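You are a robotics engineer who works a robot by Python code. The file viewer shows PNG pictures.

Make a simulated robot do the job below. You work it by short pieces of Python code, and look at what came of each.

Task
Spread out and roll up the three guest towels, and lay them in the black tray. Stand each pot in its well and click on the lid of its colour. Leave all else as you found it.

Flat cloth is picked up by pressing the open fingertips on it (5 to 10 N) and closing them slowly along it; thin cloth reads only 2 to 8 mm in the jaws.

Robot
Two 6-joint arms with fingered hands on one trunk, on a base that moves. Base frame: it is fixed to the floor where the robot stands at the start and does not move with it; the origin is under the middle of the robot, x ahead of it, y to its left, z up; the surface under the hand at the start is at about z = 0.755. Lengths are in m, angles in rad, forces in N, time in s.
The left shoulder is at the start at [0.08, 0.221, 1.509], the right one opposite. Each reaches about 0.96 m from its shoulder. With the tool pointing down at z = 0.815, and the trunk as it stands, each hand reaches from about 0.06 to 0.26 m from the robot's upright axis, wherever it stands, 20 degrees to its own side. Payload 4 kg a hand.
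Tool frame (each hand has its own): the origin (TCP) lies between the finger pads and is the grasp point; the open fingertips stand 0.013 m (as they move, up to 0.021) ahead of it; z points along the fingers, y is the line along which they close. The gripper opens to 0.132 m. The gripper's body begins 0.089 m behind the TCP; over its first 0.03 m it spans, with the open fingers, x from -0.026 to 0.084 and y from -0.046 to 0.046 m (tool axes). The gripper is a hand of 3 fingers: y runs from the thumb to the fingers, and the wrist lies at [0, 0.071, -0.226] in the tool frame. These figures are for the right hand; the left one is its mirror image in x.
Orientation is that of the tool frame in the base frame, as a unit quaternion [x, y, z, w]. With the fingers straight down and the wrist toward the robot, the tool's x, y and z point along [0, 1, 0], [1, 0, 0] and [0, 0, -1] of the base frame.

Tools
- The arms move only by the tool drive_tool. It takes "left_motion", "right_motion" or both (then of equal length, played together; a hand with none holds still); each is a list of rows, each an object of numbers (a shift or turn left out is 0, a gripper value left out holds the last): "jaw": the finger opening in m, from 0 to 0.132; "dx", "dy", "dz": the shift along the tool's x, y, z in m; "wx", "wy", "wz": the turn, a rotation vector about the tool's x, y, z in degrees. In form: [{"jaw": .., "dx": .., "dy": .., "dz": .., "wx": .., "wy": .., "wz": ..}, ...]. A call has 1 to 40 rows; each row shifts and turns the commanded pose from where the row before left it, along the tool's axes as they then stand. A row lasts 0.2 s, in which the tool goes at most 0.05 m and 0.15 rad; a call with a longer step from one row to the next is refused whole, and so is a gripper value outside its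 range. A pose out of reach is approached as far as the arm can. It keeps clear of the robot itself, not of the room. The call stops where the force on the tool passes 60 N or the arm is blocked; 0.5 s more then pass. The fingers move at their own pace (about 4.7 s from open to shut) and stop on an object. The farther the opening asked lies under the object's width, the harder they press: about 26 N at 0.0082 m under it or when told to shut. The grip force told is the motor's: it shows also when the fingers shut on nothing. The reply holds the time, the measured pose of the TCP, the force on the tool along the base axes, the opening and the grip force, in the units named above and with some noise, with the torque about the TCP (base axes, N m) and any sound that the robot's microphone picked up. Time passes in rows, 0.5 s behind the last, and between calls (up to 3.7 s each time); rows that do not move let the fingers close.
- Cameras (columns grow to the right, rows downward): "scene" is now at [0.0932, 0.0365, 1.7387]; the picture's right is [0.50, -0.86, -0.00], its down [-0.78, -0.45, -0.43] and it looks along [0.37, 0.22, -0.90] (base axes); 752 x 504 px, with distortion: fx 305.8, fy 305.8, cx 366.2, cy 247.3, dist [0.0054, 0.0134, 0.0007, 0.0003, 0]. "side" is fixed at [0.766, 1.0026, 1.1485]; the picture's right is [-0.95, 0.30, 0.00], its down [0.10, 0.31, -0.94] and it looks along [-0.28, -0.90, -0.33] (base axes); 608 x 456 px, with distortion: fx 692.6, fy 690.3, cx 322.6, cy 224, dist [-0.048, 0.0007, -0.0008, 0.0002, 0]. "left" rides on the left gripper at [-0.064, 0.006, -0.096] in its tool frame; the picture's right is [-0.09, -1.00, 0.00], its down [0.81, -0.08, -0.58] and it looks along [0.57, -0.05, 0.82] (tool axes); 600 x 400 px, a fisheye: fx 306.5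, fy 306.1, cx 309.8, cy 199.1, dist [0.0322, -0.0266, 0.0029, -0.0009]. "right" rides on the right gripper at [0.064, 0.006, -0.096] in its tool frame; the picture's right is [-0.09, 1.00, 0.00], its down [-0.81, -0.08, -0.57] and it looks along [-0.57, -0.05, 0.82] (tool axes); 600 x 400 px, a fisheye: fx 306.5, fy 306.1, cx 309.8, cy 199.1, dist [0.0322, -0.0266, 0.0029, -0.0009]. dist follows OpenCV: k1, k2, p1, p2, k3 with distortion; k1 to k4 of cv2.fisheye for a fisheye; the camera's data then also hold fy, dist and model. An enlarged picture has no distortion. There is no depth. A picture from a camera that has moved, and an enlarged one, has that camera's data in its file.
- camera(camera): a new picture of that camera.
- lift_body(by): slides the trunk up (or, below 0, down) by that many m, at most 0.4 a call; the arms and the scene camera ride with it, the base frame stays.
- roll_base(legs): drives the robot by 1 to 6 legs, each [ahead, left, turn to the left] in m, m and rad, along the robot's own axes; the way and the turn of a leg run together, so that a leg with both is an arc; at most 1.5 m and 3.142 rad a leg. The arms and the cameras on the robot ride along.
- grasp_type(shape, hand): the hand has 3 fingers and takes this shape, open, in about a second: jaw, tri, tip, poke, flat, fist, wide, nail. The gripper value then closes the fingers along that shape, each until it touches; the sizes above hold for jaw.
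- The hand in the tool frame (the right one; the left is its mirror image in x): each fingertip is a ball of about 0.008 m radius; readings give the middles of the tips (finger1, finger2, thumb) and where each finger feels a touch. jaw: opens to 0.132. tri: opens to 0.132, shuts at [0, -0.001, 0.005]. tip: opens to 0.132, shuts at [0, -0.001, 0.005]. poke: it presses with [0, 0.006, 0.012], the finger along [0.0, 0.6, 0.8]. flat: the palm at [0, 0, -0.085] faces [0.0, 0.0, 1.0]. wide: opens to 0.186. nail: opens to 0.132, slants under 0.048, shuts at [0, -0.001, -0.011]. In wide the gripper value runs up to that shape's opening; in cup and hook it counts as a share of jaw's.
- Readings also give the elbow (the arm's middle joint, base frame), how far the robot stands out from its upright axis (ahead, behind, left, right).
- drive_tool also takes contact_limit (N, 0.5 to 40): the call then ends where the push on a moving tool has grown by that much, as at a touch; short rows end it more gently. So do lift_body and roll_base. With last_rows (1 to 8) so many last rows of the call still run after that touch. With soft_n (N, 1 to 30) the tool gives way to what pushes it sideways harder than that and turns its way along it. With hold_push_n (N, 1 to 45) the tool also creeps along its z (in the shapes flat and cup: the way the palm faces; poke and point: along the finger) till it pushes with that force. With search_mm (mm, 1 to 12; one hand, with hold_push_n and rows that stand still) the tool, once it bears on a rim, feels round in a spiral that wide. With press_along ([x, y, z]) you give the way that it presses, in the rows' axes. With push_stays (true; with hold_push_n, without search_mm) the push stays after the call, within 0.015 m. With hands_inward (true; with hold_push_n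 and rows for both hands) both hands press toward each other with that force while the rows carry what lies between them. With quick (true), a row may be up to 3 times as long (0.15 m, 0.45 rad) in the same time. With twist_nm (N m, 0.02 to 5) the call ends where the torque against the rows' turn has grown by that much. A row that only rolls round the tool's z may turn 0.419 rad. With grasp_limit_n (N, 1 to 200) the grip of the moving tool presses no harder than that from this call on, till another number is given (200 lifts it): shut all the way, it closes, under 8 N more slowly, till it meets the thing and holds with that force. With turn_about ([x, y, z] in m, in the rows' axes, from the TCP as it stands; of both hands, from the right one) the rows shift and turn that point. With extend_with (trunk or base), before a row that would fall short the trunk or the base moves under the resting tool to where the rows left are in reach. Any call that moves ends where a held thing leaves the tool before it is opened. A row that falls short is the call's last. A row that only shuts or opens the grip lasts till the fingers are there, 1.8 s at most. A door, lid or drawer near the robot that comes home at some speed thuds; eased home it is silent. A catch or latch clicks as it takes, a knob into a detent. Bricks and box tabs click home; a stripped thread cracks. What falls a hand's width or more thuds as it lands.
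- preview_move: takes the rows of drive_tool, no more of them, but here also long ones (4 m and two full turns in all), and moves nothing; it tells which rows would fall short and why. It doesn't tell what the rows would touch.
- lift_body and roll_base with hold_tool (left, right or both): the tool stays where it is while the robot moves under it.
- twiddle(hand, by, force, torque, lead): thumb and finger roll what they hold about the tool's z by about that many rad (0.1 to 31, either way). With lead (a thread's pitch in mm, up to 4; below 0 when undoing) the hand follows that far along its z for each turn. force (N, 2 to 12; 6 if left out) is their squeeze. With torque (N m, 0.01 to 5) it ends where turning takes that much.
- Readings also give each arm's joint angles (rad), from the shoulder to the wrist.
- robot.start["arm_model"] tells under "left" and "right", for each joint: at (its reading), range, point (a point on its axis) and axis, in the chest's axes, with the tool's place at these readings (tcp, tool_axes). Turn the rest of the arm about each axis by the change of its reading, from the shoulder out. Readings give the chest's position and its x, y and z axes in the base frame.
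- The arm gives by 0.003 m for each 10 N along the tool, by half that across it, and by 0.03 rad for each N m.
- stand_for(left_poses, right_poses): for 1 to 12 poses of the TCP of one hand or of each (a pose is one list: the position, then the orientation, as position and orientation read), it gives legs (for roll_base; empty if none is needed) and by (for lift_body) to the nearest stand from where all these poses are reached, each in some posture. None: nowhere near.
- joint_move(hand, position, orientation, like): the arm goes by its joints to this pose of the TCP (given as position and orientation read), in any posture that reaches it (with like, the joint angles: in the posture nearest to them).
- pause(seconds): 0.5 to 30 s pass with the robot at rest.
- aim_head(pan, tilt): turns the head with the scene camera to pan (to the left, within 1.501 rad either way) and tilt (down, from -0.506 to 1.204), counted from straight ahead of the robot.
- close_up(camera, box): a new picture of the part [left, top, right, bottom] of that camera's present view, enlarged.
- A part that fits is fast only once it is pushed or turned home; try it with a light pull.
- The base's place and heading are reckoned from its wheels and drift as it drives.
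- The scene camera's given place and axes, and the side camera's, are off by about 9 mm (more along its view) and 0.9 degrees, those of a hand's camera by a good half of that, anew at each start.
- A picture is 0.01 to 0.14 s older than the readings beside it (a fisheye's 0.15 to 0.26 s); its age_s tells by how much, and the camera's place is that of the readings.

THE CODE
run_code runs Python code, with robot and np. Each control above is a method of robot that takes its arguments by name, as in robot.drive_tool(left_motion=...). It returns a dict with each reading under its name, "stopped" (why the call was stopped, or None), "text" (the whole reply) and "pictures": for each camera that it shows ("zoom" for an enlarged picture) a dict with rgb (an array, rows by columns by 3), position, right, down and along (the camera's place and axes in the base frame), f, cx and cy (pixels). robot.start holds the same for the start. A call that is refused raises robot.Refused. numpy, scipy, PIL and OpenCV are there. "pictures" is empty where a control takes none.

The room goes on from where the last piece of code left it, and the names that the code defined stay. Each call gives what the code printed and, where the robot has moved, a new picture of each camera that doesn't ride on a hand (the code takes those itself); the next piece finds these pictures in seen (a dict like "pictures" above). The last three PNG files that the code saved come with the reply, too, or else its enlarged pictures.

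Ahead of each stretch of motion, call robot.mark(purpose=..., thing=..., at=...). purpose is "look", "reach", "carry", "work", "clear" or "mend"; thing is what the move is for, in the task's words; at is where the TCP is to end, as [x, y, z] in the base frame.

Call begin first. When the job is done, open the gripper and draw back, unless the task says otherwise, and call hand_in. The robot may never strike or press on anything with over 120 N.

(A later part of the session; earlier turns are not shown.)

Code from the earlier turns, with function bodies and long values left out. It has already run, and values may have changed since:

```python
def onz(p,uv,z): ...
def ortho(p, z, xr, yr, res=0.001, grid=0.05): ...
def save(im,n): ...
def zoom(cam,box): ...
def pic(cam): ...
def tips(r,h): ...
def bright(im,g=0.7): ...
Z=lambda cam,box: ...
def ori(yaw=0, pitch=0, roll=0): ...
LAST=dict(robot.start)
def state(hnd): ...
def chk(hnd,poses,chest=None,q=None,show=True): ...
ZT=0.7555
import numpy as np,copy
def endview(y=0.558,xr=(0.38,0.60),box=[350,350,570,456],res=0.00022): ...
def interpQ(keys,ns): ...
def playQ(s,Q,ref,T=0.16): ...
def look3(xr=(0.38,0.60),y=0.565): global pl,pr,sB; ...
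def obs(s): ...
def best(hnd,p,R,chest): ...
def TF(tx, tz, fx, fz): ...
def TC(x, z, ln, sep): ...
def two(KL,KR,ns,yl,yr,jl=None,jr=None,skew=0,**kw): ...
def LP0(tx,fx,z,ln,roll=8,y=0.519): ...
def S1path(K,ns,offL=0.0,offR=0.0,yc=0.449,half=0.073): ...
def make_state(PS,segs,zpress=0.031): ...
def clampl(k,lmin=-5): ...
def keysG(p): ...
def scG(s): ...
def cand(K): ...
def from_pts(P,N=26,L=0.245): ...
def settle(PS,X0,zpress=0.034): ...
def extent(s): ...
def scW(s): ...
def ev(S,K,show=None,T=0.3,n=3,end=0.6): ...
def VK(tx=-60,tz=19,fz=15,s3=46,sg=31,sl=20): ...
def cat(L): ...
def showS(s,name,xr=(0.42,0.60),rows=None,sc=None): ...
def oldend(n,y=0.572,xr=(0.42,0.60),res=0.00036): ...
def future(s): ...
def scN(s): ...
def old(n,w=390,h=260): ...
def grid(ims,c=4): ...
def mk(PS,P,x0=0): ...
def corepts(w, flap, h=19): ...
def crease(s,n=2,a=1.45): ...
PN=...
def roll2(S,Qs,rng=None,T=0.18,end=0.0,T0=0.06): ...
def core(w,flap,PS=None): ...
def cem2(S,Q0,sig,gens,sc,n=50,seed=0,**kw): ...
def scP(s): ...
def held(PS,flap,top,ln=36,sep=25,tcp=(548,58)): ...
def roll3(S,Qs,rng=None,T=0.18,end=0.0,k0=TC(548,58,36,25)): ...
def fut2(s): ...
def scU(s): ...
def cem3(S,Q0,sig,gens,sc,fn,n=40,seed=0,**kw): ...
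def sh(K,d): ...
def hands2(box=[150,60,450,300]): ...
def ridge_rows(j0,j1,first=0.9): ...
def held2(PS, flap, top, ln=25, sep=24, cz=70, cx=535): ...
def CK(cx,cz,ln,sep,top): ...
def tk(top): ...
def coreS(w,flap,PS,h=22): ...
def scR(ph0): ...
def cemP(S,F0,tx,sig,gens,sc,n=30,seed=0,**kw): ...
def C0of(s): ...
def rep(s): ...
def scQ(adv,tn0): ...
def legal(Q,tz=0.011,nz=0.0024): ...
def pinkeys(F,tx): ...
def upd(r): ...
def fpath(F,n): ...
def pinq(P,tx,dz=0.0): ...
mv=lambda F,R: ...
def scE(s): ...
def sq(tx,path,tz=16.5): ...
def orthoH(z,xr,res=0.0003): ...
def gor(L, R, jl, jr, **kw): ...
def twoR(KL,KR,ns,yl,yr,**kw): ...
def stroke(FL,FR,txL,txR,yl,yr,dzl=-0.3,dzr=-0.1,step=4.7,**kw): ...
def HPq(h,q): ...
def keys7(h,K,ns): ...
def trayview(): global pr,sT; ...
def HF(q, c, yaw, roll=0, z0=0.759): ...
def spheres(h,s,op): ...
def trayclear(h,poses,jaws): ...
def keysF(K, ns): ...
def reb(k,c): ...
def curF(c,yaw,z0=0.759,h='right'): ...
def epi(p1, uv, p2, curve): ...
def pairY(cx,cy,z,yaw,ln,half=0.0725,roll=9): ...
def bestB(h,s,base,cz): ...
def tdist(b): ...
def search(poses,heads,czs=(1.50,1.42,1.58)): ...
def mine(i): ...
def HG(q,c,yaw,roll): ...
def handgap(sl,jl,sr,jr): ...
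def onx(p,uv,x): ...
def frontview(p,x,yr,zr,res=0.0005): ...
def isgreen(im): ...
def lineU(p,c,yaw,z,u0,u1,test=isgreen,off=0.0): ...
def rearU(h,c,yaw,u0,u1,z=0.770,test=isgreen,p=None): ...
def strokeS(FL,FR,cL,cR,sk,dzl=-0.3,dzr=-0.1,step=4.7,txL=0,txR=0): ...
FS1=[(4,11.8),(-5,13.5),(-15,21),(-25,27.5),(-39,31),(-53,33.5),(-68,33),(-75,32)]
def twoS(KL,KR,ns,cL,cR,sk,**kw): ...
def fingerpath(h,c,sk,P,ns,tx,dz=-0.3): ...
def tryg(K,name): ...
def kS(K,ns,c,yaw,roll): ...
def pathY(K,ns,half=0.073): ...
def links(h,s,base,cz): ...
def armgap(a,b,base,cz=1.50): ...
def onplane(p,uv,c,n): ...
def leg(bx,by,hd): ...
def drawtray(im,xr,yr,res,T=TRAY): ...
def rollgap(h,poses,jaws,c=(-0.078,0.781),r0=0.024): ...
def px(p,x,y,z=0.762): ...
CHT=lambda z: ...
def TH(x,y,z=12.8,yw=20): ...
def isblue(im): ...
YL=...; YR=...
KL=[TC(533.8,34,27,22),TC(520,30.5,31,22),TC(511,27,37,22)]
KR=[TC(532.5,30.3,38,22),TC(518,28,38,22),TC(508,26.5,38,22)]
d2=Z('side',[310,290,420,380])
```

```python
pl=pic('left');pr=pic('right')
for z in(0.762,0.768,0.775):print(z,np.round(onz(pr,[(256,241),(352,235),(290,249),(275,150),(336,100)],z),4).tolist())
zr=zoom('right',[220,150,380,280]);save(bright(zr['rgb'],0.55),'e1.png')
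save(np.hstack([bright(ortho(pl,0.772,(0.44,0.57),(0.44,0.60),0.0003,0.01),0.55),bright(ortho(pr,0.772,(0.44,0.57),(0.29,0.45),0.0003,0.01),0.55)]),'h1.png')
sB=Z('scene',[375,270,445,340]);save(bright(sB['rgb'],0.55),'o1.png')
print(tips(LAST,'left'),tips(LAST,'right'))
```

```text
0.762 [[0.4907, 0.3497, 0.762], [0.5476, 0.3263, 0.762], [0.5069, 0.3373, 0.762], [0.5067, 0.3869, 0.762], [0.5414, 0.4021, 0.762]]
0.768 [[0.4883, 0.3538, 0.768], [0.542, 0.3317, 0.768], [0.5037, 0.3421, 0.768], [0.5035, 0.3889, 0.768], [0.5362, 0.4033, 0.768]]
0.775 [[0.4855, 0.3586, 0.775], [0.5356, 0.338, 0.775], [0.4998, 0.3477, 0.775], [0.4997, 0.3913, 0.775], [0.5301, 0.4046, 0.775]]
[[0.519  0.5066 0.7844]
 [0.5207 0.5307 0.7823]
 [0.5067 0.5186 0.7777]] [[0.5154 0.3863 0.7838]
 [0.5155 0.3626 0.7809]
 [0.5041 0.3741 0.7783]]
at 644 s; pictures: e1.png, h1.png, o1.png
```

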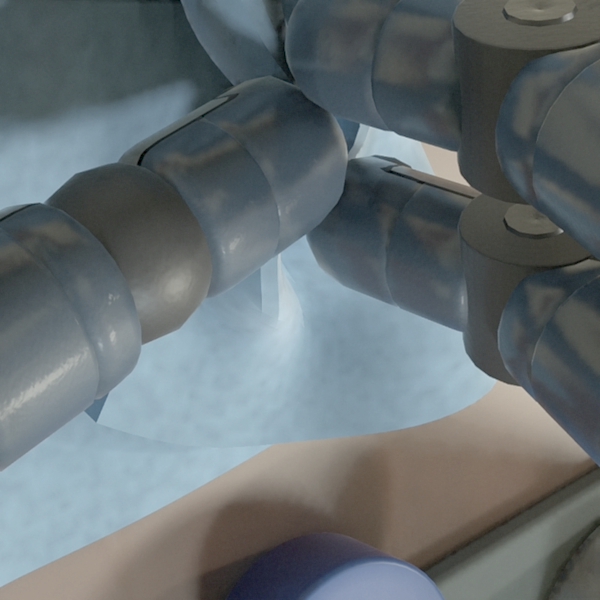

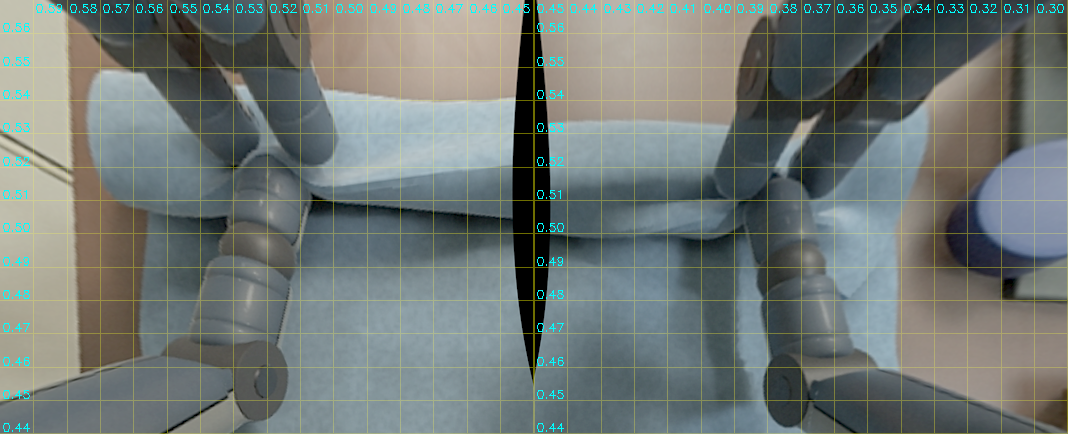

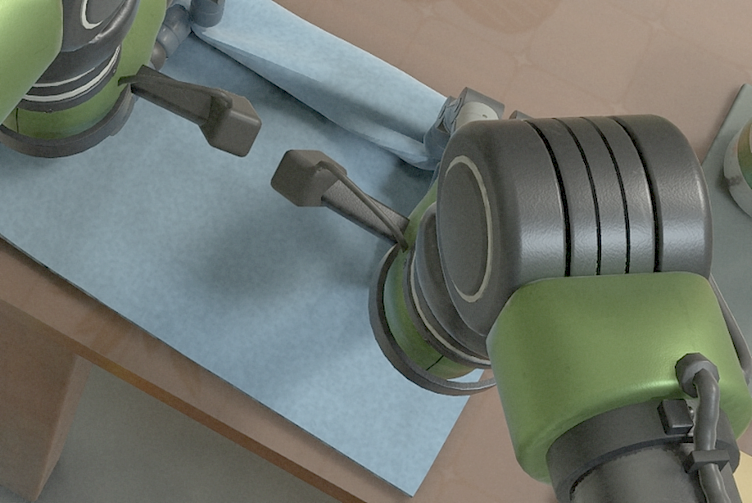

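```python
SK=-2.5;cL=np.array([0.440,0.5215]);cR=np.array([0.434,0.3765])
kl0=curF(cL,SK,ZT,'left');kr0=curF(cR,SK,ZT,'right');print(np.round(kl0,1),np.round(kr0,1))
KL=[kl0,TC(68.5,24,37,22),TC(66,22.5,35,22),TF(47,16,75.5,22),TF(31,16,74.5,20.5),TF(2,15.5,74.5,20.5)]
KR=[kr0,TC(70,21,37,19),TC(64.5,19.5,35,19),TF(48,15,74.5,20),TF(31,16,74,19.7),TF(2,15.5,74,19.7)]
ns=[1,2,3,3,5];yw=np.r_[np.linspace(0,SK,7)[1:],[SK]*8]
L,jl=kS(KL,ns,cL,yw,-9);R,jr=kS(KR,ns,cR,yw,9)
# keep the line of travel while the yaw comes round
for P,c,K in((L,cL,KL),(R,cR,KR)):
    for i,q in enumerate(interpQ(K,ns)):P[i][:2]=HG(q,c,SK,0)[:2]
for i in range(3):jl[i]=0.0;jr[i]=0.0
print(np.round(jl,3),np.round(jr,3));chk('left',L);chk('right',R);print(np.round(L[0],4),np.round(R[0],4))
for q in[TF(-88,16,-40,18),TF(-88,16,-45,32),TF(-60,13,10,13),TF(-45,11.2,60,13)]:
    a=HG(q,cL,SK,-9);b=HG(q,cR,SK,9);print([ (round(best('left',a[:3],ori(*a[3:]),CHT(cz))[0],2),round(best('right',b[:3],ori(*b[3:]),CHT(cz))[0],2)) for cz in(1.50,1.54,1.58)])
robot.mark(purpose='work',thing='blue guest towel',at=[float(v) for v in R[-1][:3]])
gor(L,R,jl,jr,grasp_limit_n=8)
look3((0.44,0.60),0.562);print(tips(LAST,'left'),tips(LAST,'right'))
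print(rearU('left',cL,SK,80,125,p=pl,test=isblue),rearU('right',cR,SK,80,125,p=pr,test=isblue))
```

```text
[82.5 29.3 36.9 22.1] [83.9 28.6 37.7 18.7]
[0.    0.    0.    0.007 0.009 0.013 0.017 0.022 0.027 0.033 0.038 0.044
 0.05  0.056] [0.    0.    0.    0.004 0.007 0.01  0.015 0.021 0.027 0.032 0.038 0.044
 0.05  0.056]
left margin,row,joint (np.float64(0.07), 12, 4) max step 0.19 end q [-0.06  0.08  1.22  0.14 -1.94 -0.03]
right margin,row,joint (np.float64(0.24), 13, 4) max step 0.17 end q [-0.49  0.21  1.05  0.43 -1.77  0.45]
[  0.5084   0.5185   0.7795  -0.4167 -37.      -9.    ] [  0.5039   0.3734   0.7765  -0.4167 -37.       9.    ]
[(np.float64(0.03), np.float64(0.24)), (np.float64(0.16), np.float64(0.36)), (np.float64(0.29), np.float64(0.49))]
[(np.float64(0.35), np.float64(0.49)), (np.float64(0.46), np.float64(0.61)), (np.float64(0.58), np.float64(0.73))]
[(np.float64(0.01), np.float64(0.21)), (np.float64(0.14), np.float64(0.34)), (np.float64(0.3), np.float64(0.51))]
[(np.float64(0.04), np.float64(0.22)), (np.float64(0.18), np.float64(0.36)), (np.float64(0.35), np.float64(0.45))]
t 647.4 stopped None
  left [0.4782 0.5198 0.7779] [-2.7 -4.4 -9.1] jaw 0.0561 grip 0.0 F [1.4, -0.7, 0.2]
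  right [0.472  0.3749 0.7773] [-2.4 -3.6  9.2] jaw 0.0484 grip 4.0 F [1.0, 0.3, 1.7]
[[0.5124 0.5055 0.7773]
 [0.5206 0.5285 0.7739]
 [0.444  0.521  0.7709]] [[0.5047 0.3862 0.777 ]
 [0.5094 0.3619 0.7726]
 [0.4446 0.3761 0.7725]]
[98.  98.5 99. ] [87.5 89.5 90. ]
at 648 s; pictures: scene, side, e1.png, h1.png, o1.png
```

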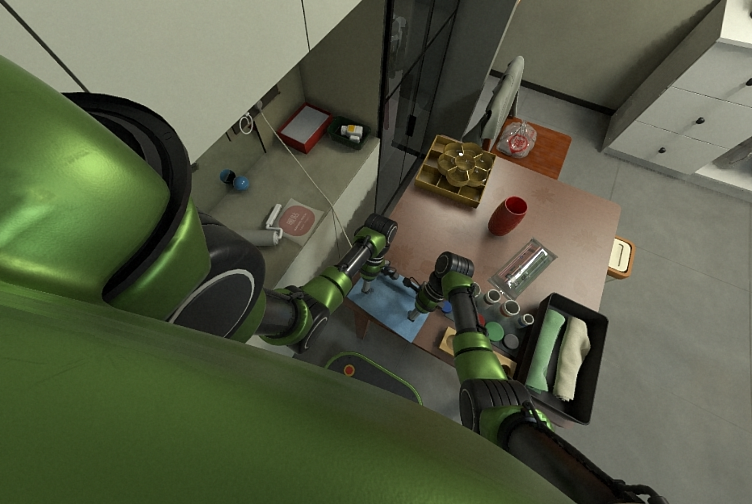

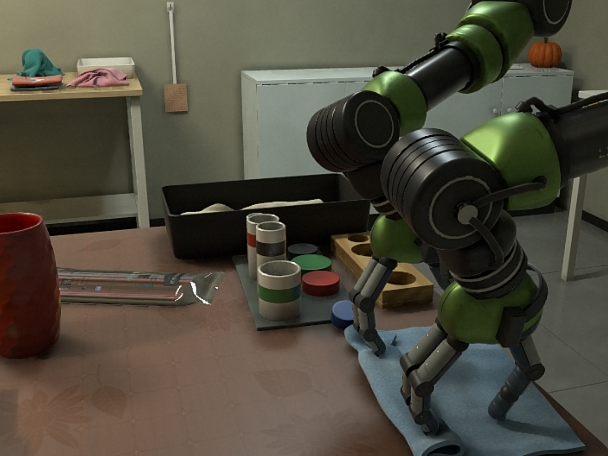

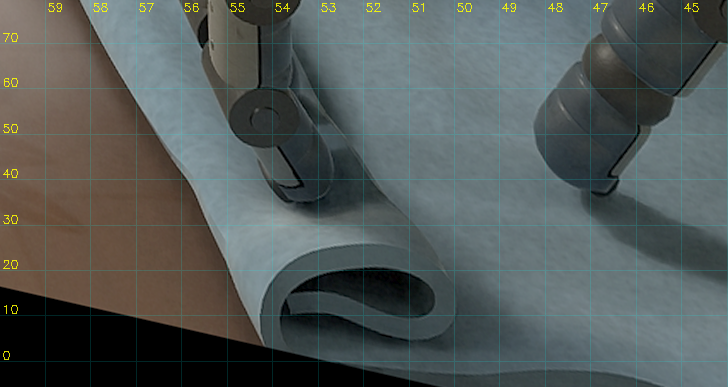

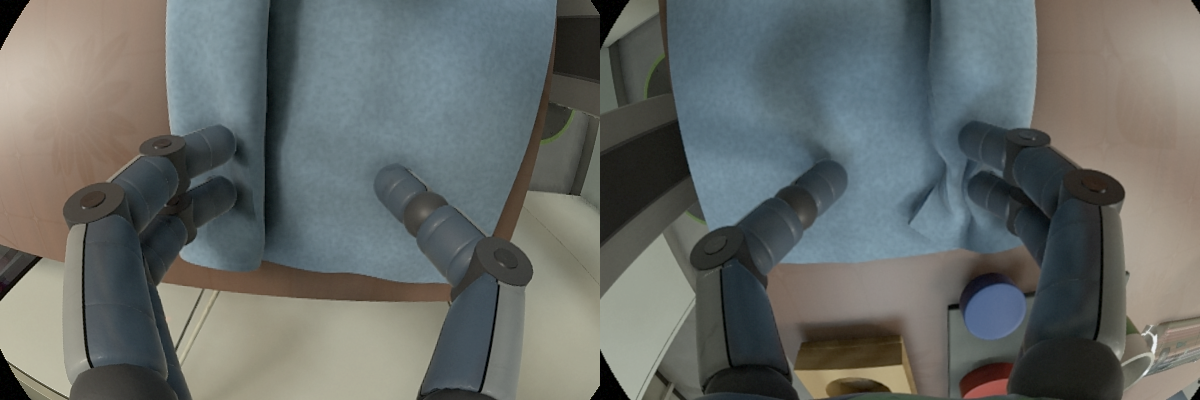

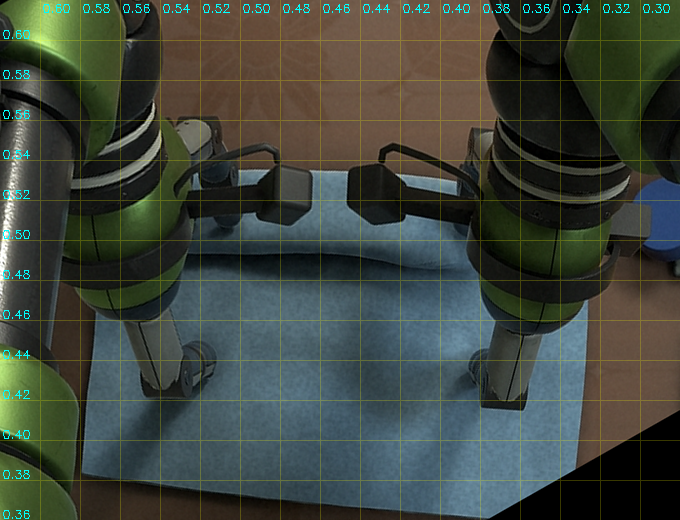

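```python
zr=zoom('right',[200,20,460,280]);save(bright(zr['rgb'],0.6),'h1.png')
d2=Z('side',[325,300,435,400]);save(bright(d2['rgb'],0.6),'e1.png')
sB=Z('scene',[355,255,445,345]);save(np.hstack([bright(ortho(sB,0.7603,(0.34,0.56),(0.28,0.62),0.0004,0.02),0.6)]),'o1.png')
```

```text
at 648 s; pictures: h1.png, e1.png, o1.png
```

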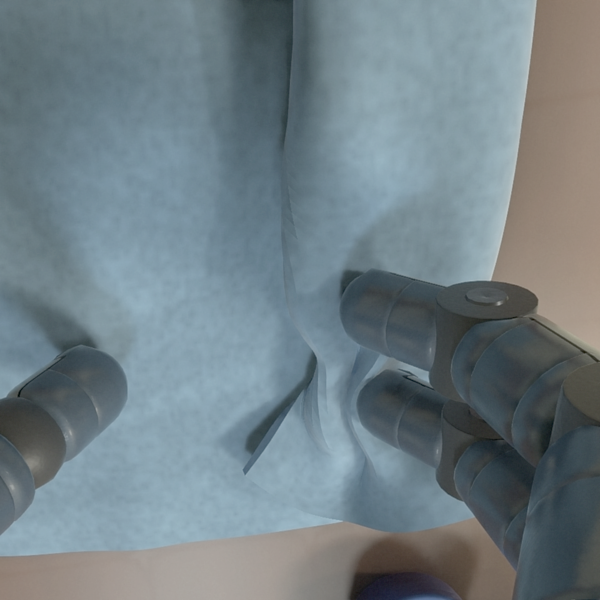

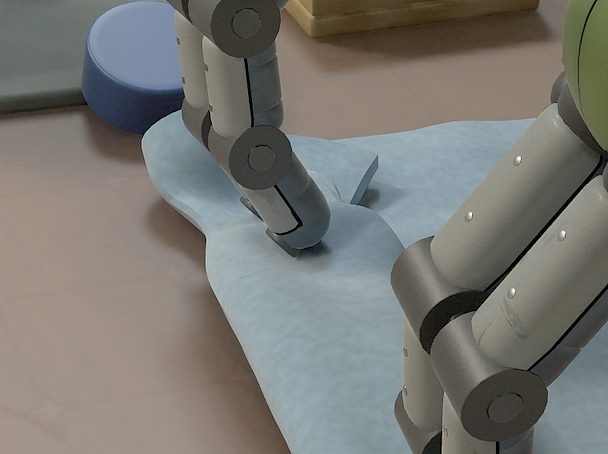

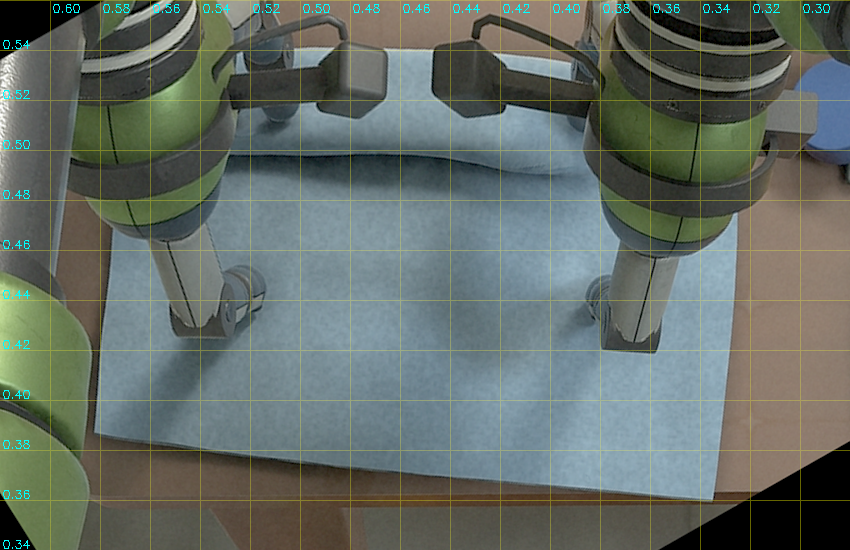

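```python
Pb=np.array([(385,2.4),(450,2.4),(520,2.4),(532,3.5),(540,10),(538,19),(530,23),(518,23.5),(507,21),(502,13),(506,7.5),(513,7.5),(523,11),(530,13),(536,12.5)],float)-[542.4,0]
B0=mk(PN,Pb);B0.X+=(-0.0024-B0.X.real.max(1))[:,None]
k=TF(-98,16,-25,20.5);z0=np.zeros(B0.B)
playQ(B0,[TF(-98,30,-25,45),k,k],z0,0.15);print(np.round(obs(B0)),B0.turns());B0.frames=B0.frames[-1:]
playQ(B0,[TF(-110,22,-22,42),TF(-100,20,14,41),TF(-99,11.2,22,14),TF(-99,11.2,12,12.6)],z0,0.3);print(np.round(obs(B0)),B0.turns());B0.frames=B0.frames[:1]+B0.frames[-1:]
def tryst(S,F,tx,name=None):
    s=S.take(np.arange(S.B));s.frames=list(S.frames[-1:]);R=obs(s)[:,0]
    playQ(s,[TF(tx,11.2,x,z) for x,z in F],R,0.3);print(np.round(obs(s)).T.tolist(),np.round(s.turns(),2))
    if name:showS(s,name,xr=(-0.12,0.03))
    return s
s1=tryst(B0,FS1,-99,'m1.png')
FS2=[(4,11.8),(-5,13),(-14,19),(-24,25),(-38,28.5),(-52,30),(-66,30),(-74,29)]
s2=tryst(B0,FS2,-99,'m2.png')
```

```text
[[   3.  -41. -156.]
 [   3.  -41. -156.]
 [   3.  -42. -156.]
 [   3.  -40. -156.]] [1.025  1.0257 1.0218 1.0285]
[[   3.  -44. -156.]
 [   3.  -43. -156.]
 [   3.  -45. -156.]
 [   3.  -44. -156.]] [1.0113 1.0114 1.0141 1.008 ]
[[-2.0, -2.0, -3.0, -40.0], [-57.0, -49.0, -51.0, -88.0], [-151.0, -151.0, -151.0, -151.0]] [1.   1.   1.   1.47]
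[[-35.0, -24.0, -5.0, -35.0], [-89.0, -79.0, -64.0, -88.0], [-152.0, -152.0, -152.0, -152.0]] [1.52 1.37 1.   1.51]
at 648 s; pictures: m1.png, m2.png
```

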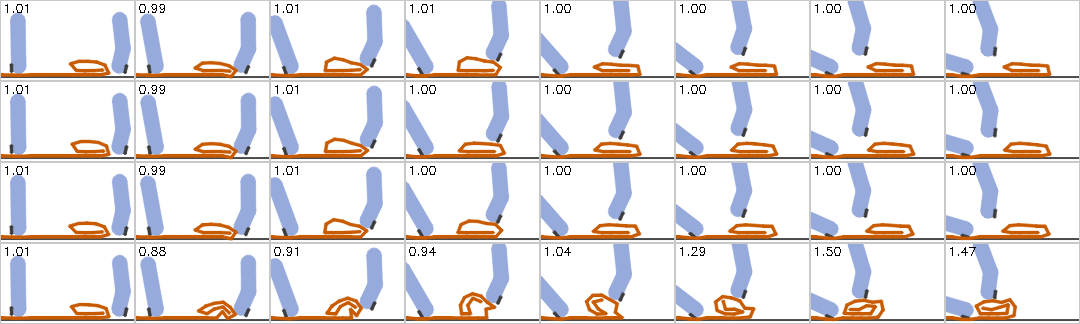

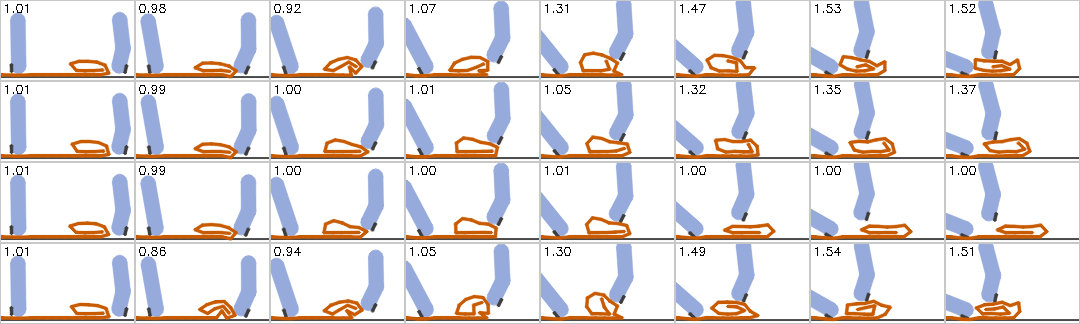

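```python
Pr=np.array([(364,2.4),(450,2.4),(508,2.4),(517,3.5),(522,9),(520,16),(513,19.5),(504,19.5),(496,17),(492.5,12),(496,7.5),(503,7.5),(510,9),(516,11)],float)-[524.4,0]
print(np.sum(np.linalg.norm(np.diff(Pr,axis=0),axis=1)))
Pr[0,0]-=245-np.sum(np.linalg.norm(np.diff(Pr,axis=0),axis=1))
B1=mk(PN,Pr);B1.X+=(-0.0024-B1.X.real.max(1))[:,None]
k=TF(-90,16,-16,19.7);playQ(B1,[TF(-90,30,-16,45),k,k],z0,0.15);print(np.round(obs(B1)).T)
playQ(B1,[TF(-110,22,-14,42),TF(-100,20,14,41),TF(-99,11.2,22,14),TF(-99,11.2,12,12.6)],z0,0.3);print(np.round(obs(B1)).T,B1.turns());B1.frames=B1.frames[-1:]
V={'FS2':FS2,'FS3':[(4,11.8),(-5,12.8),(-14,18),(-24,24),(-38,27.5),(-52,29),(-66,29),(-74,28.5)],
'FS4':[(4,11.8),(-5,13),(-14,18),(-24,22.5),(-38,25.5),(-52,27),(-66,27.5),(-74,27.5)],
'FS5':[(4,14),(-5,16),(-14,19.5),(-24,22.5),(-38,25.5),(-52,27),(-66,27.5),(-74,27.5)],
'FS6':[(4,11.8),(-5,12.5),(-14,15),(-24,21),(-38,26),(-52,28),(-66,28),(-74,28)]}
for n,F in V.items():
    print(n);tryst(B0,F,-99,'m1.png' if n=='FS4' else None);tryst(B1,F,-99,'m2.png' if n=='FS4' else None)
```

```text
225.27550331068613
[[   3.    3.    3.    4.]
 [ -28.  -28.  -29.  -28.]
 [-178. -178. -178. -178.]]
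[[   6.    7.    5.    6.]
 [ -27.  -26.  -27.  -28.]
 [-178. -178. -178. -178.]] [0.9935 0.9957 0.9954 0.9953]
FS2
[[-35.0, -24.0, -5.0, -35.0], [-89.0, -79.0, -64.0, -88.0], [-152.0, -152.0, -152.0, -152.0]] [1.52 1.37 1.   1.51]
[[-41.0, -38.0, -41.0, -44.0], [-80.0, -80.0, -82.0, -86.0], [-174.0, -177.0, -175.0, -173.0]] [1.99 1.54 1.97 1.99]
FS3
[[-39.0, -5.0, -43.0, -35.0], [-94.0, -55.0, -96.0, -88.0], [-152.0, -152.0, -153.0, -152.0]] [1.5  1.   1.55 1.5 ]
[[-41.0, -38.0, -42.0, -44.0], [-81.0, -80.0, -91.0, -86.0], [-174.0, -177.0, -174.0, -173.0]] [1.96 1.58 1.24 1.97]
FS4
[[-25.0, -13.0, -8.0, -44.0], [-90.0, -69.0, -60.0, -92.0], [-152.0, -152.0, -152.0, -152.0]] [1.   1.   1.   1.38]
[[-46.0, -39.0, -42.0, -43.0], [-90.0, -88.0, -91.0, -86.0], [-174.0, -178.0, -175.0, -173.0]] [1.46 1.25 1.23 1.52]
FS5
[[-13.0, -13.0, -8.0, -4.0], [-69.0, -67.0, -59.0, -53.0], [-152.0, -152.0, -152.0, -152.0]] [1.   1.01 1.   1.  ]
[[-36.0, -28.0, -37.0, -34.0], [-88.0, -80.0, -89.0, -83.0], [-174.0, -173.0, -174.0, -173.0]] [1.12 0.95 1.11 0.94]
FS6
[[-46.0, -58.0, -27.0, -38.0], [-97.0, -94.0, -89.0, -91.0], [-152.0, -152.0, -152.0, -152.0]] [1.46 1.41 1.   1.48]
[[-47.0, -51.0, -42.0, -44.0], [-87.0, -89.0, -91.0, -87.0], [-174.0, -174.0, -174.0, -173.0]] [1.91 1.52 1.23 1.94]
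at 648 s; pictures: m1.png, m2.png
```

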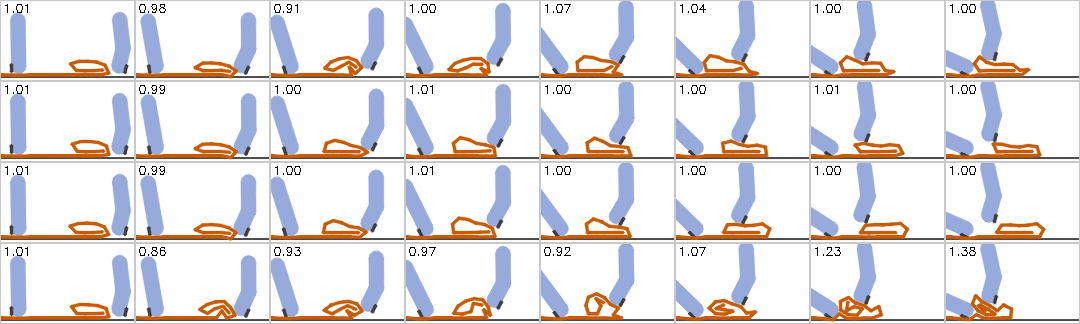

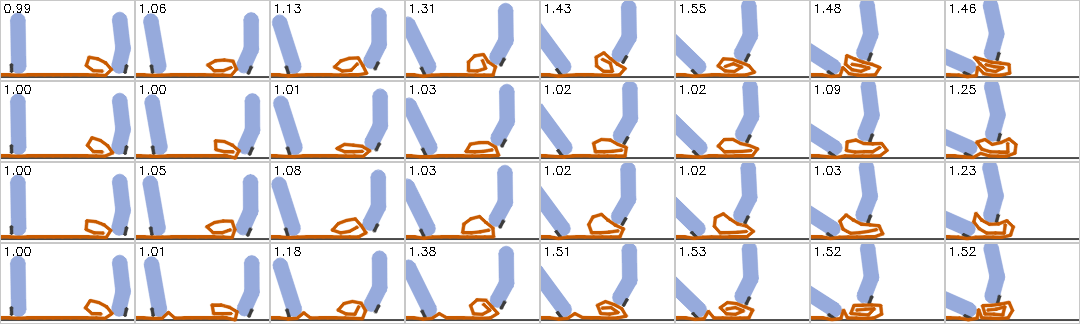

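```python
kl0=curF(cL,SK,ZT,'left');kr0=curF(cR,SK,ZT,'right');print(np.round(kl0,1),np.round(kr0,1))
KR=[kr0,TF(11,25,73.5,19.8),TF(-30,25.5,73.5,19.8),TF(-27,30,77,40),TF(-10,25,102,39),TF(-10,15,112,23),TF(-10,11.3,111,13),TF(-10,11.2,100,12.8)]
R,jr=kS(KR,[2,7,2,2,2,1,2],cR,SK,9)
L,jl=kS([kl0,TF(-32,17,74.5,20.5)],[9],cL,SK,-9);L+=[L[-1]]*9;jl+=[jl[-1]]*9
chk('left',L);chk('right',R);print(min(handgap(a,j,b,k)[0] for a,j,b,k in zip(L,jl,R,jr)))
robot.mark(purpose='work',thing='blue guest towel',at=[float(v) for v in R[-1][:3]])
gor(L,R,jl,jr)
look3((0.44,0.60),0.562);print(tips(LAST,'left'),tips(LAST,'right'))
print(rearU('left',cL,SK,80,125,p=pl,test=isblue),rearU('right',cR,SK,70,125,p=pr,test=isblue))
```

```text
[74.8 20.7  4.4 72.6] [70.7 19.3  3.6 64.9]
left margin,row,joint (np.float64(0.03), 8, 4) max step 0.02 end q [-0.07  0.05  1.25  0.15 -1.97 -0.03]
right margin,row,joint (np.float64(0.15), 4, 4) max step 0.13 end q [-0.47  0.27  0.94  0.44 -1.77  0.42]
0.0108
t 652.3 stopped None
  left [0.4613 0.5209 0.7791] [-2.3 -2.  -8.9] jaw 0.0902 grip 0.1 F [1.2, -0.6, 0.8]
  right [0.4789 0.3744 0.7723] [-2.3 -0.5  8.9] jaw 0.0828 grip 3.6 F [-0.2, 0.4, 1.6]
[[0.5134 0.5063 0.7778]
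 [0.5153 0.5296 0.7741]
 [0.4075 0.5232 0.7734]] [[0.5288 0.3856 0.7686]
 [0.5266 0.3613 0.7656]
 [0.4302 0.3768 0.7674]]
[ 99.  100.  100.5] [95.5 82.5 86. ]
at 653 s; pictures: scene, side, e1.png, h1.png, o1.png
```

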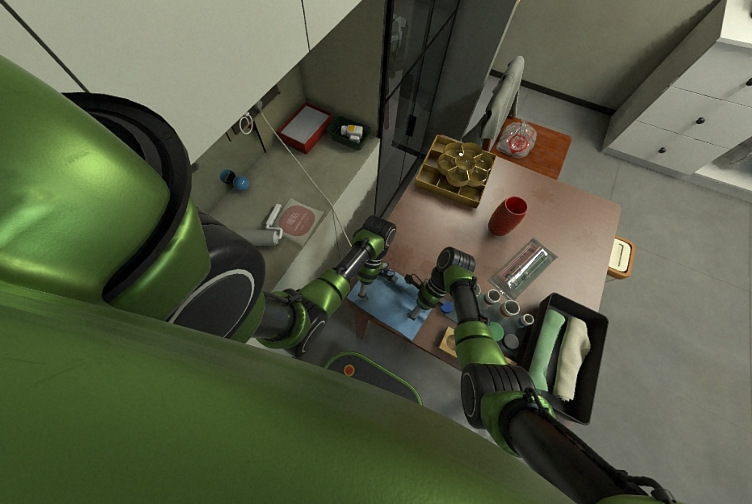

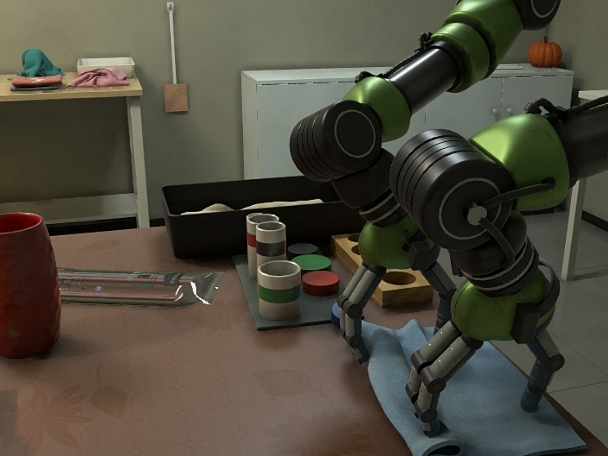

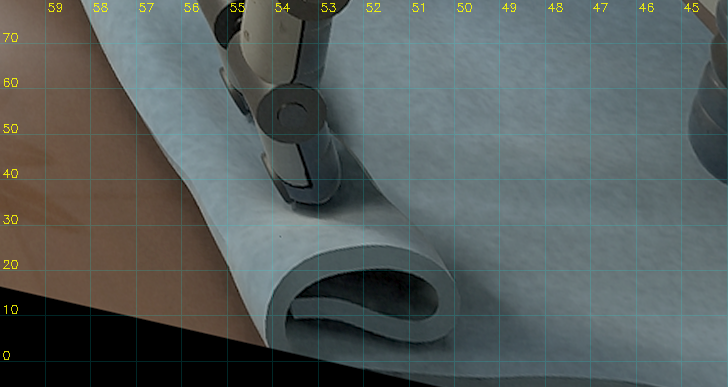

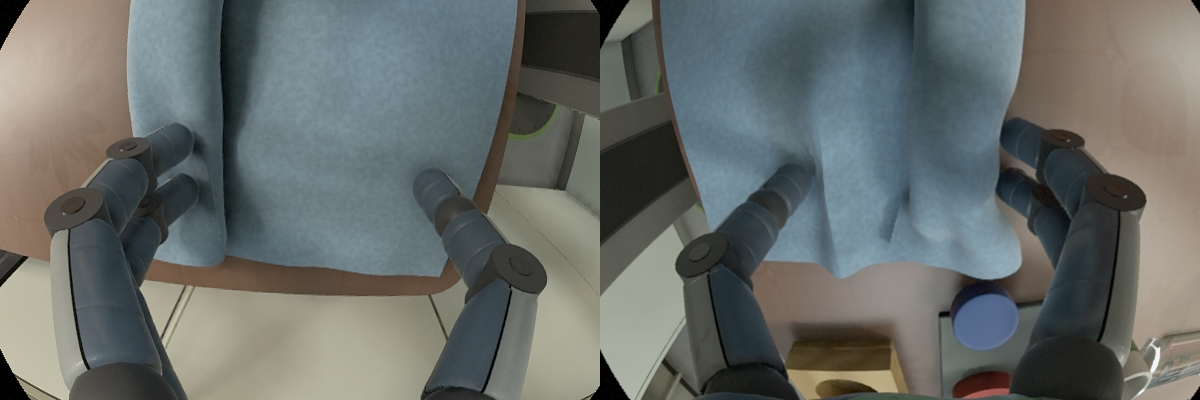

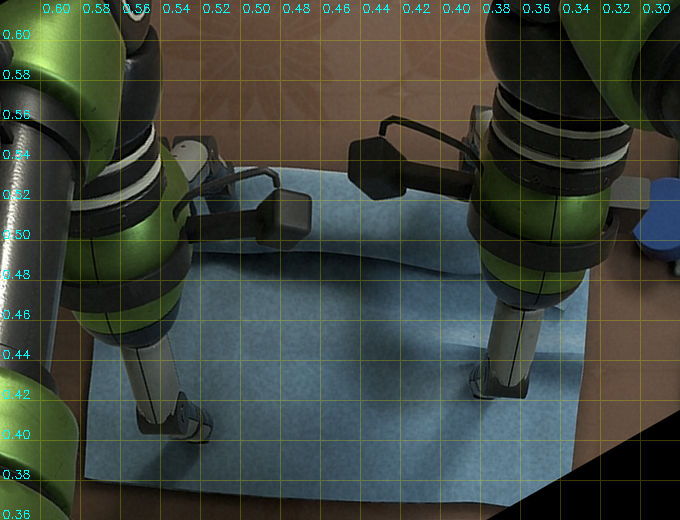

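```python
print(LAST['text']);print(np.round(jr,4))
zr=zoom('right',[110,110,310,310]);zr2=zoom('right',[260,80,480,300]);save(np.hstack([bright(zr['rgb'],0.6),bright(zr2['rgb'],0.6)]),'h1.png')
d2=Z('side',[325,290,465,400]);save(bright(d2['rgb'],0.6),'e1.png')
sB=Z('scene',[385,285,440,340]);save(bright(sB['rgb'],0.6),'o1.png')
```

```text
t: 652.3
left_position: [0.4613, 0.5209, 0.7791]
left_orientation: [0.72, 0.69, -0.044, 0.066]
left_ft_force: [1.2, -0.6, 0.8]
left_torque: [0.05, 0.11, -0.08]
left_grip_width: 0.0902
left_finger_force: 0.1
left_shape: jaw
left_fingertips: [[-0.0119, 0.0526, 0.005], [0.0118, 0.0534, 0.0051], [0.0007, -0.054, 0.0038]]
left_joint angles: [-0.063, 0.038, 0.0, 1.279, 0.148, -1.979, -0.017]
left_elbow: [0.203, 0.575, 1.128]
right_position: [0.4789, 0.3744, 0.7723]
right_orientation: [0.719, 0.691, 0.059, -0.051]
right_ft_force: [-0.2, 0.4, 1.6]
right_torque: [-0.04, 0.09, 0.03]
right_grip_width: 0.0828
right_finger_force: 3.6
right_shape: jaw
right_fingertips: [[0.0124, 0.0494, 0.0061], [-0.0121, 0.0481, 0.0053], [-0.0003, -0.0488, 0.0045]]
right_joint angles: [-0.473, 0.267, 0.0, 0.955, 0.435, -1.778, 0.417]
right_elbow: [0.269, 0.198, 1.149]
left joints allow a turn about the tool's z of: [2.967, -2.967]
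right joints allow a turn about the tool's z of: [2.443, -3.665]
trunk travel left (down, up): [-0.753, 0.087]
robot x, y, heading: [0.069, 0.3572, -0.007]
stands out: [0.54, 0.29, 0.3, 0.32]
chest position: [0.0719, 0.3584, 1.5009]
chest axes: [[1.0, -0.0057, -0.0018], [0.0057, 1.0, -0.0004], [0.0018, 0.0004, 1.0]]
head pan, tilt: [0.527, 1.121]
[0.0466 0.0462 0.0484 0.0541 0.0618 0.0704 0.0784 0.0844 0.0872 0.0875
 0.088  0.0913 0.0964 0.1022 0.1058 0.1045 0.1006 0.0935]
at 653 s; pictures: h1.png, e1.png, o1.png
```

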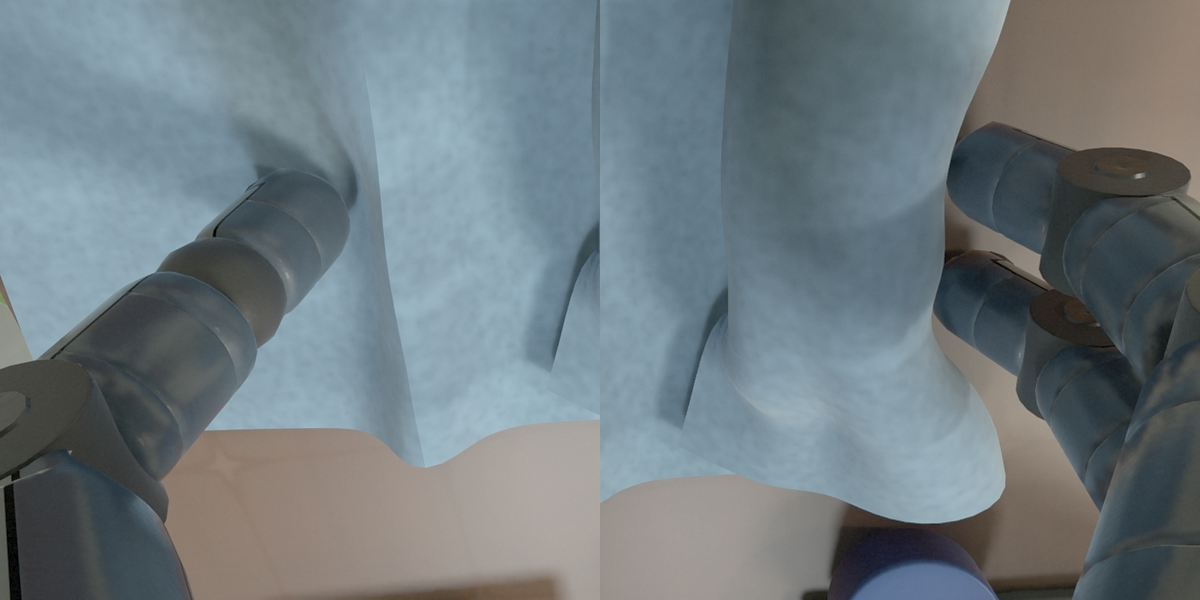

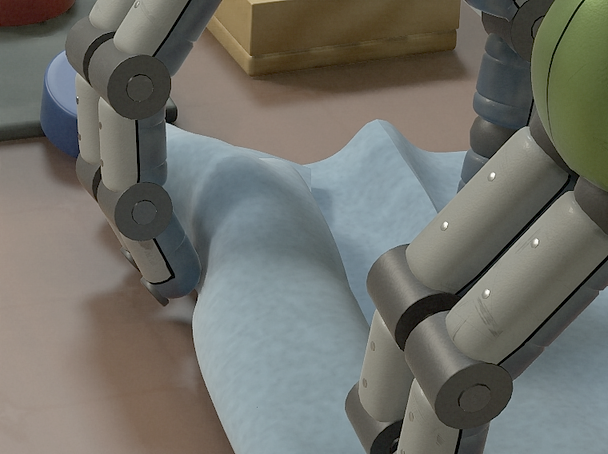

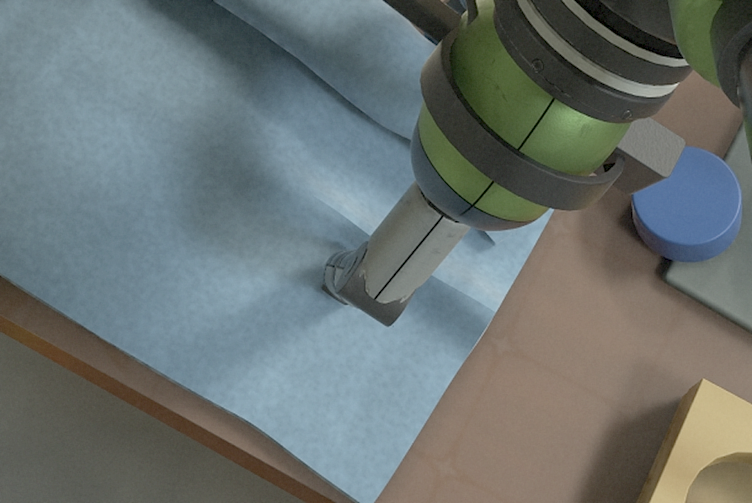

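```python
kl0=curF(cL,SK,ZT,'left');kr0=curF(cR,SK,ZT,'right');print(np.round(kl0,1),np.round(kr0,1))
R,jr=kS([TF(-10,11.4,100,13),TF(-18,11.8,99,13.6)],[4],cR,SK,9);print(np.round(jr,4))
KL=[kl0,TF(-29,27,79,41),TF(-6,24,110,40),TF(-2,15,121,24),TF(-2,11.4,120,13.3),TF(-2,11.4,111,13)]
L,jl=kS(KL,[2,2,2,1,2],cL,SK,-9)
L=[state('left')]*3+L;jl=[0.0902]*3+jl;R+=[R[-1]]*8;jr+=[jr[-1]]*8
chk('left',L);chk('right',R);print(min(handgap(a,j,b,k)[0] for a,j,b,k in zip(L,jl,R,jr)))
robot.mark(purpose='work',thing='blue guest towel',at=[float(v) for v in L[-1][:3]])
gor(L,R,jl,jr)
look3((0.44,0.60),0.562);print(tips(LAST,'left'),tips(LAST,'right'),jl[-1],jr[-1])
print(rearU('left',cL,SK,80,125,p=pl,test=isblue),rearU('right',cR,SK,70,125,p=pr,test=isblue))
```

```text
[ 74.8  20.9   2.  106.7] [94.6 12.7  0.5 99.3]
[0.0953 0.097  0.0988 0.1005]
left margin,row,joint (np.float64(0.03), 0, 4) max step 0.10 end q [-0.06  0.18  1.07  0.14 -1.94 -0.04]
right margin,row,joint (np.float64(0.23), 3, 4) max step 0.01 end q [-0.47  0.25  0.97  0.44 -1.77  0.43]
0.0116
t 655.6 stopped None
  left [0.4939 0.5194 0.7718] [-2.8 -0.5 -9. ] jaw 0.0945 grip 0.0 F [-0.7, -0.4, 0.9]
  right [0.4743 0.3743 0.7725] [-2.8 -0.8  9.1] jaw 0.0874 grip 0.7 F [-0.4, 0.2, 1.2]
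[[0.5466 0.5049 0.7703]
 [0.5506 0.5277 0.7649]
 [0.4395 0.5209 0.7674]] [[0.5243 0.3843 0.77  ]
 [0.5244 0.3613 0.7662]
 [0.422  0.3784 0.7679]] 0.09651132686593852 0.10051384533464405
[99.5 99.  98.5] [92.  82.  84.5]
at 656 s; pictures: scene, side, e1.png, h1.png, o1.png
```

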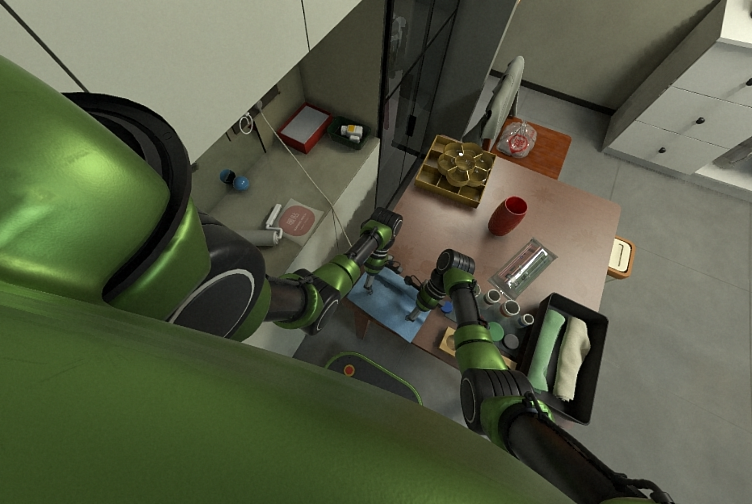

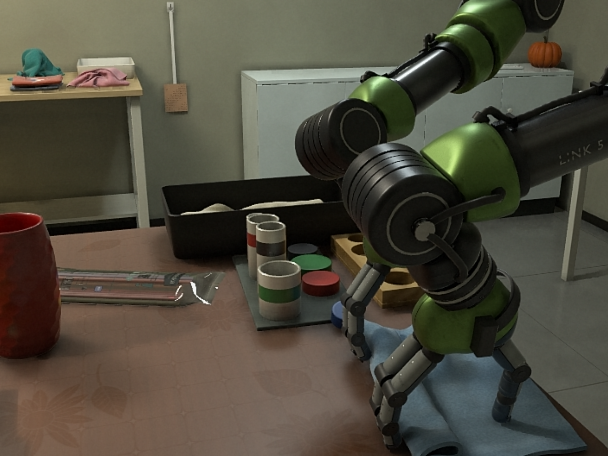

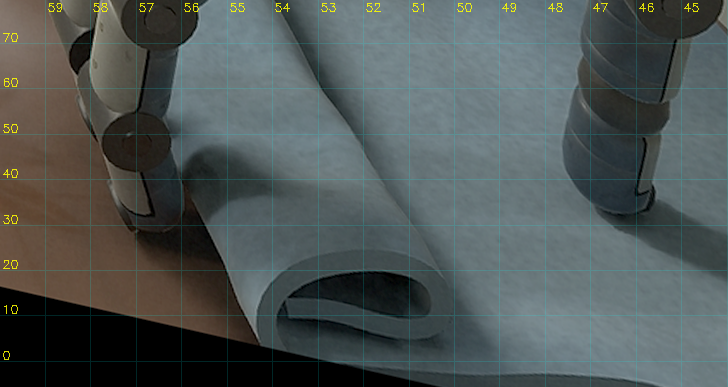

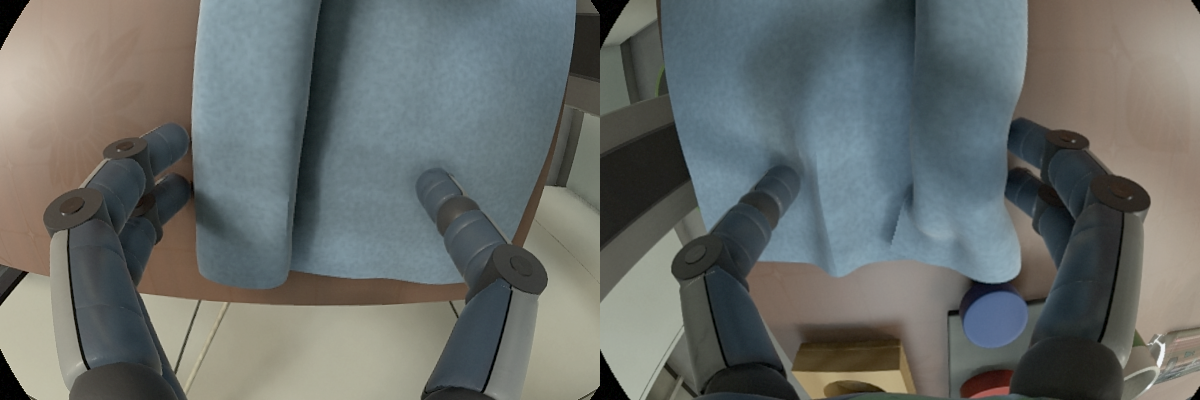

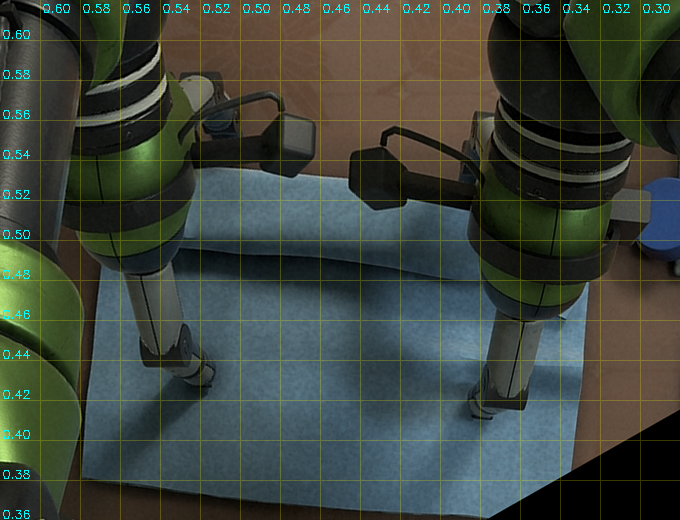

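```python
r=robot.camera(camera='right');print({k:v for k,v in r.items() if k not in('pictures','text')}.keys());print(r['text'][:1200])
zr=zoom('right',[110,110,310,310]);zr2=zoom('right',[260,80,480,300]);save(np.hstack([bright(zr['rgb'],0.6),bright(zr2['rgb'],0.6)]),'h1.png')
```

```text
dict_keys(['stopped', 'taken'])
taken
at 656 s; pictures: h1.png
```

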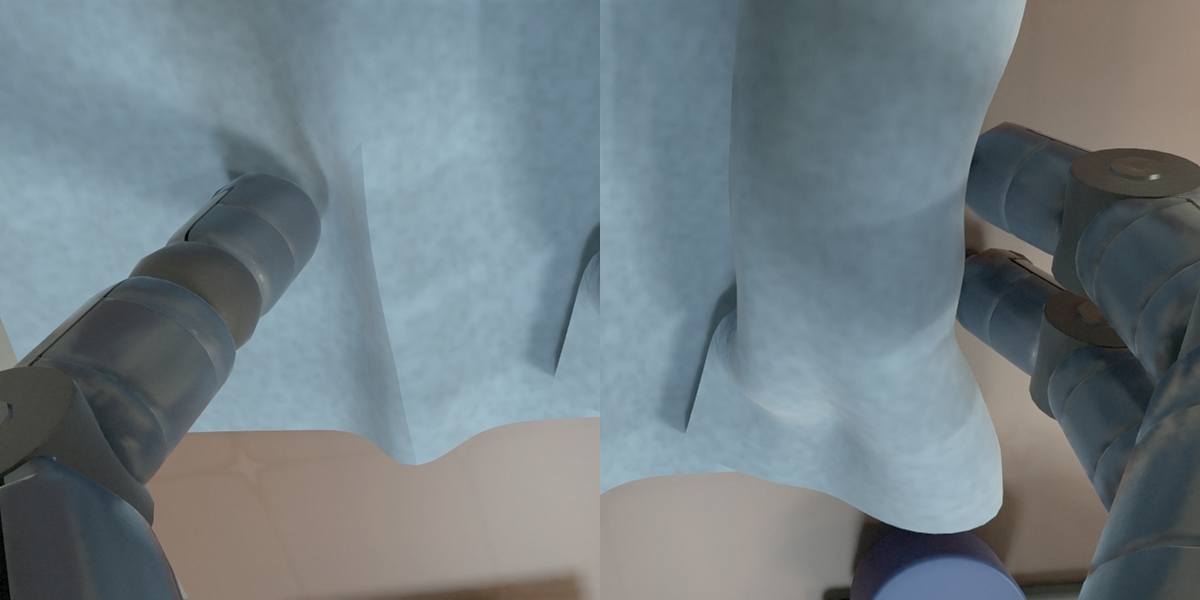

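```python
kr0=curF(cR,SK,ZT,'right');print(np.round(kr0,1))
R,jr=kS([kr0,TF(-12,30,91,16.5)],[3],cR,SK,9);chk('right',R)
robot.mark(purpose='mend',thing='blue guest towel',at=[float(v) for v in R[-1][:3]])
gor(None,R,None,None)
print(tips(LAST,'right'))
zr=zoom('right',[110,110,310,310]);zr2=zoom('right',[260,80,480,300]);save(np.hstack([bright(zr['rgb'],0.6),bright(zr2['rgb'],0.6)]),'h1.png')
d2=Z('side',[325,290,485,410]);save(bright(d2['rgb'],0.6),'e1.png')
sB=Z('scene',[385,285,440,340]);save(bright(sB['rgb'],0.6),'o1.png')
```

```text
[ 92.4  13.2   0.8 103.9]
right margin,row,joint (np.float64(0.15), 2, 4) max step 0.07 end q [-0.44  0.36  0.81  0.49 -1.86  0.41]
t 657.0 stopped None
  right [0.4747 0.3753 0.7827] [-2.3  7.   9. ] jaw 0.1008 grip 0.1 F [-0.1, 0.3, 0.2]
[[0.5329 0.3861 0.7725]
 [0.5303 0.3619 0.7686]
 [0.4155 0.3788 0.7865]]
at 657 s; pictures: scene, side, h1.png, e1.png, o1.png
```

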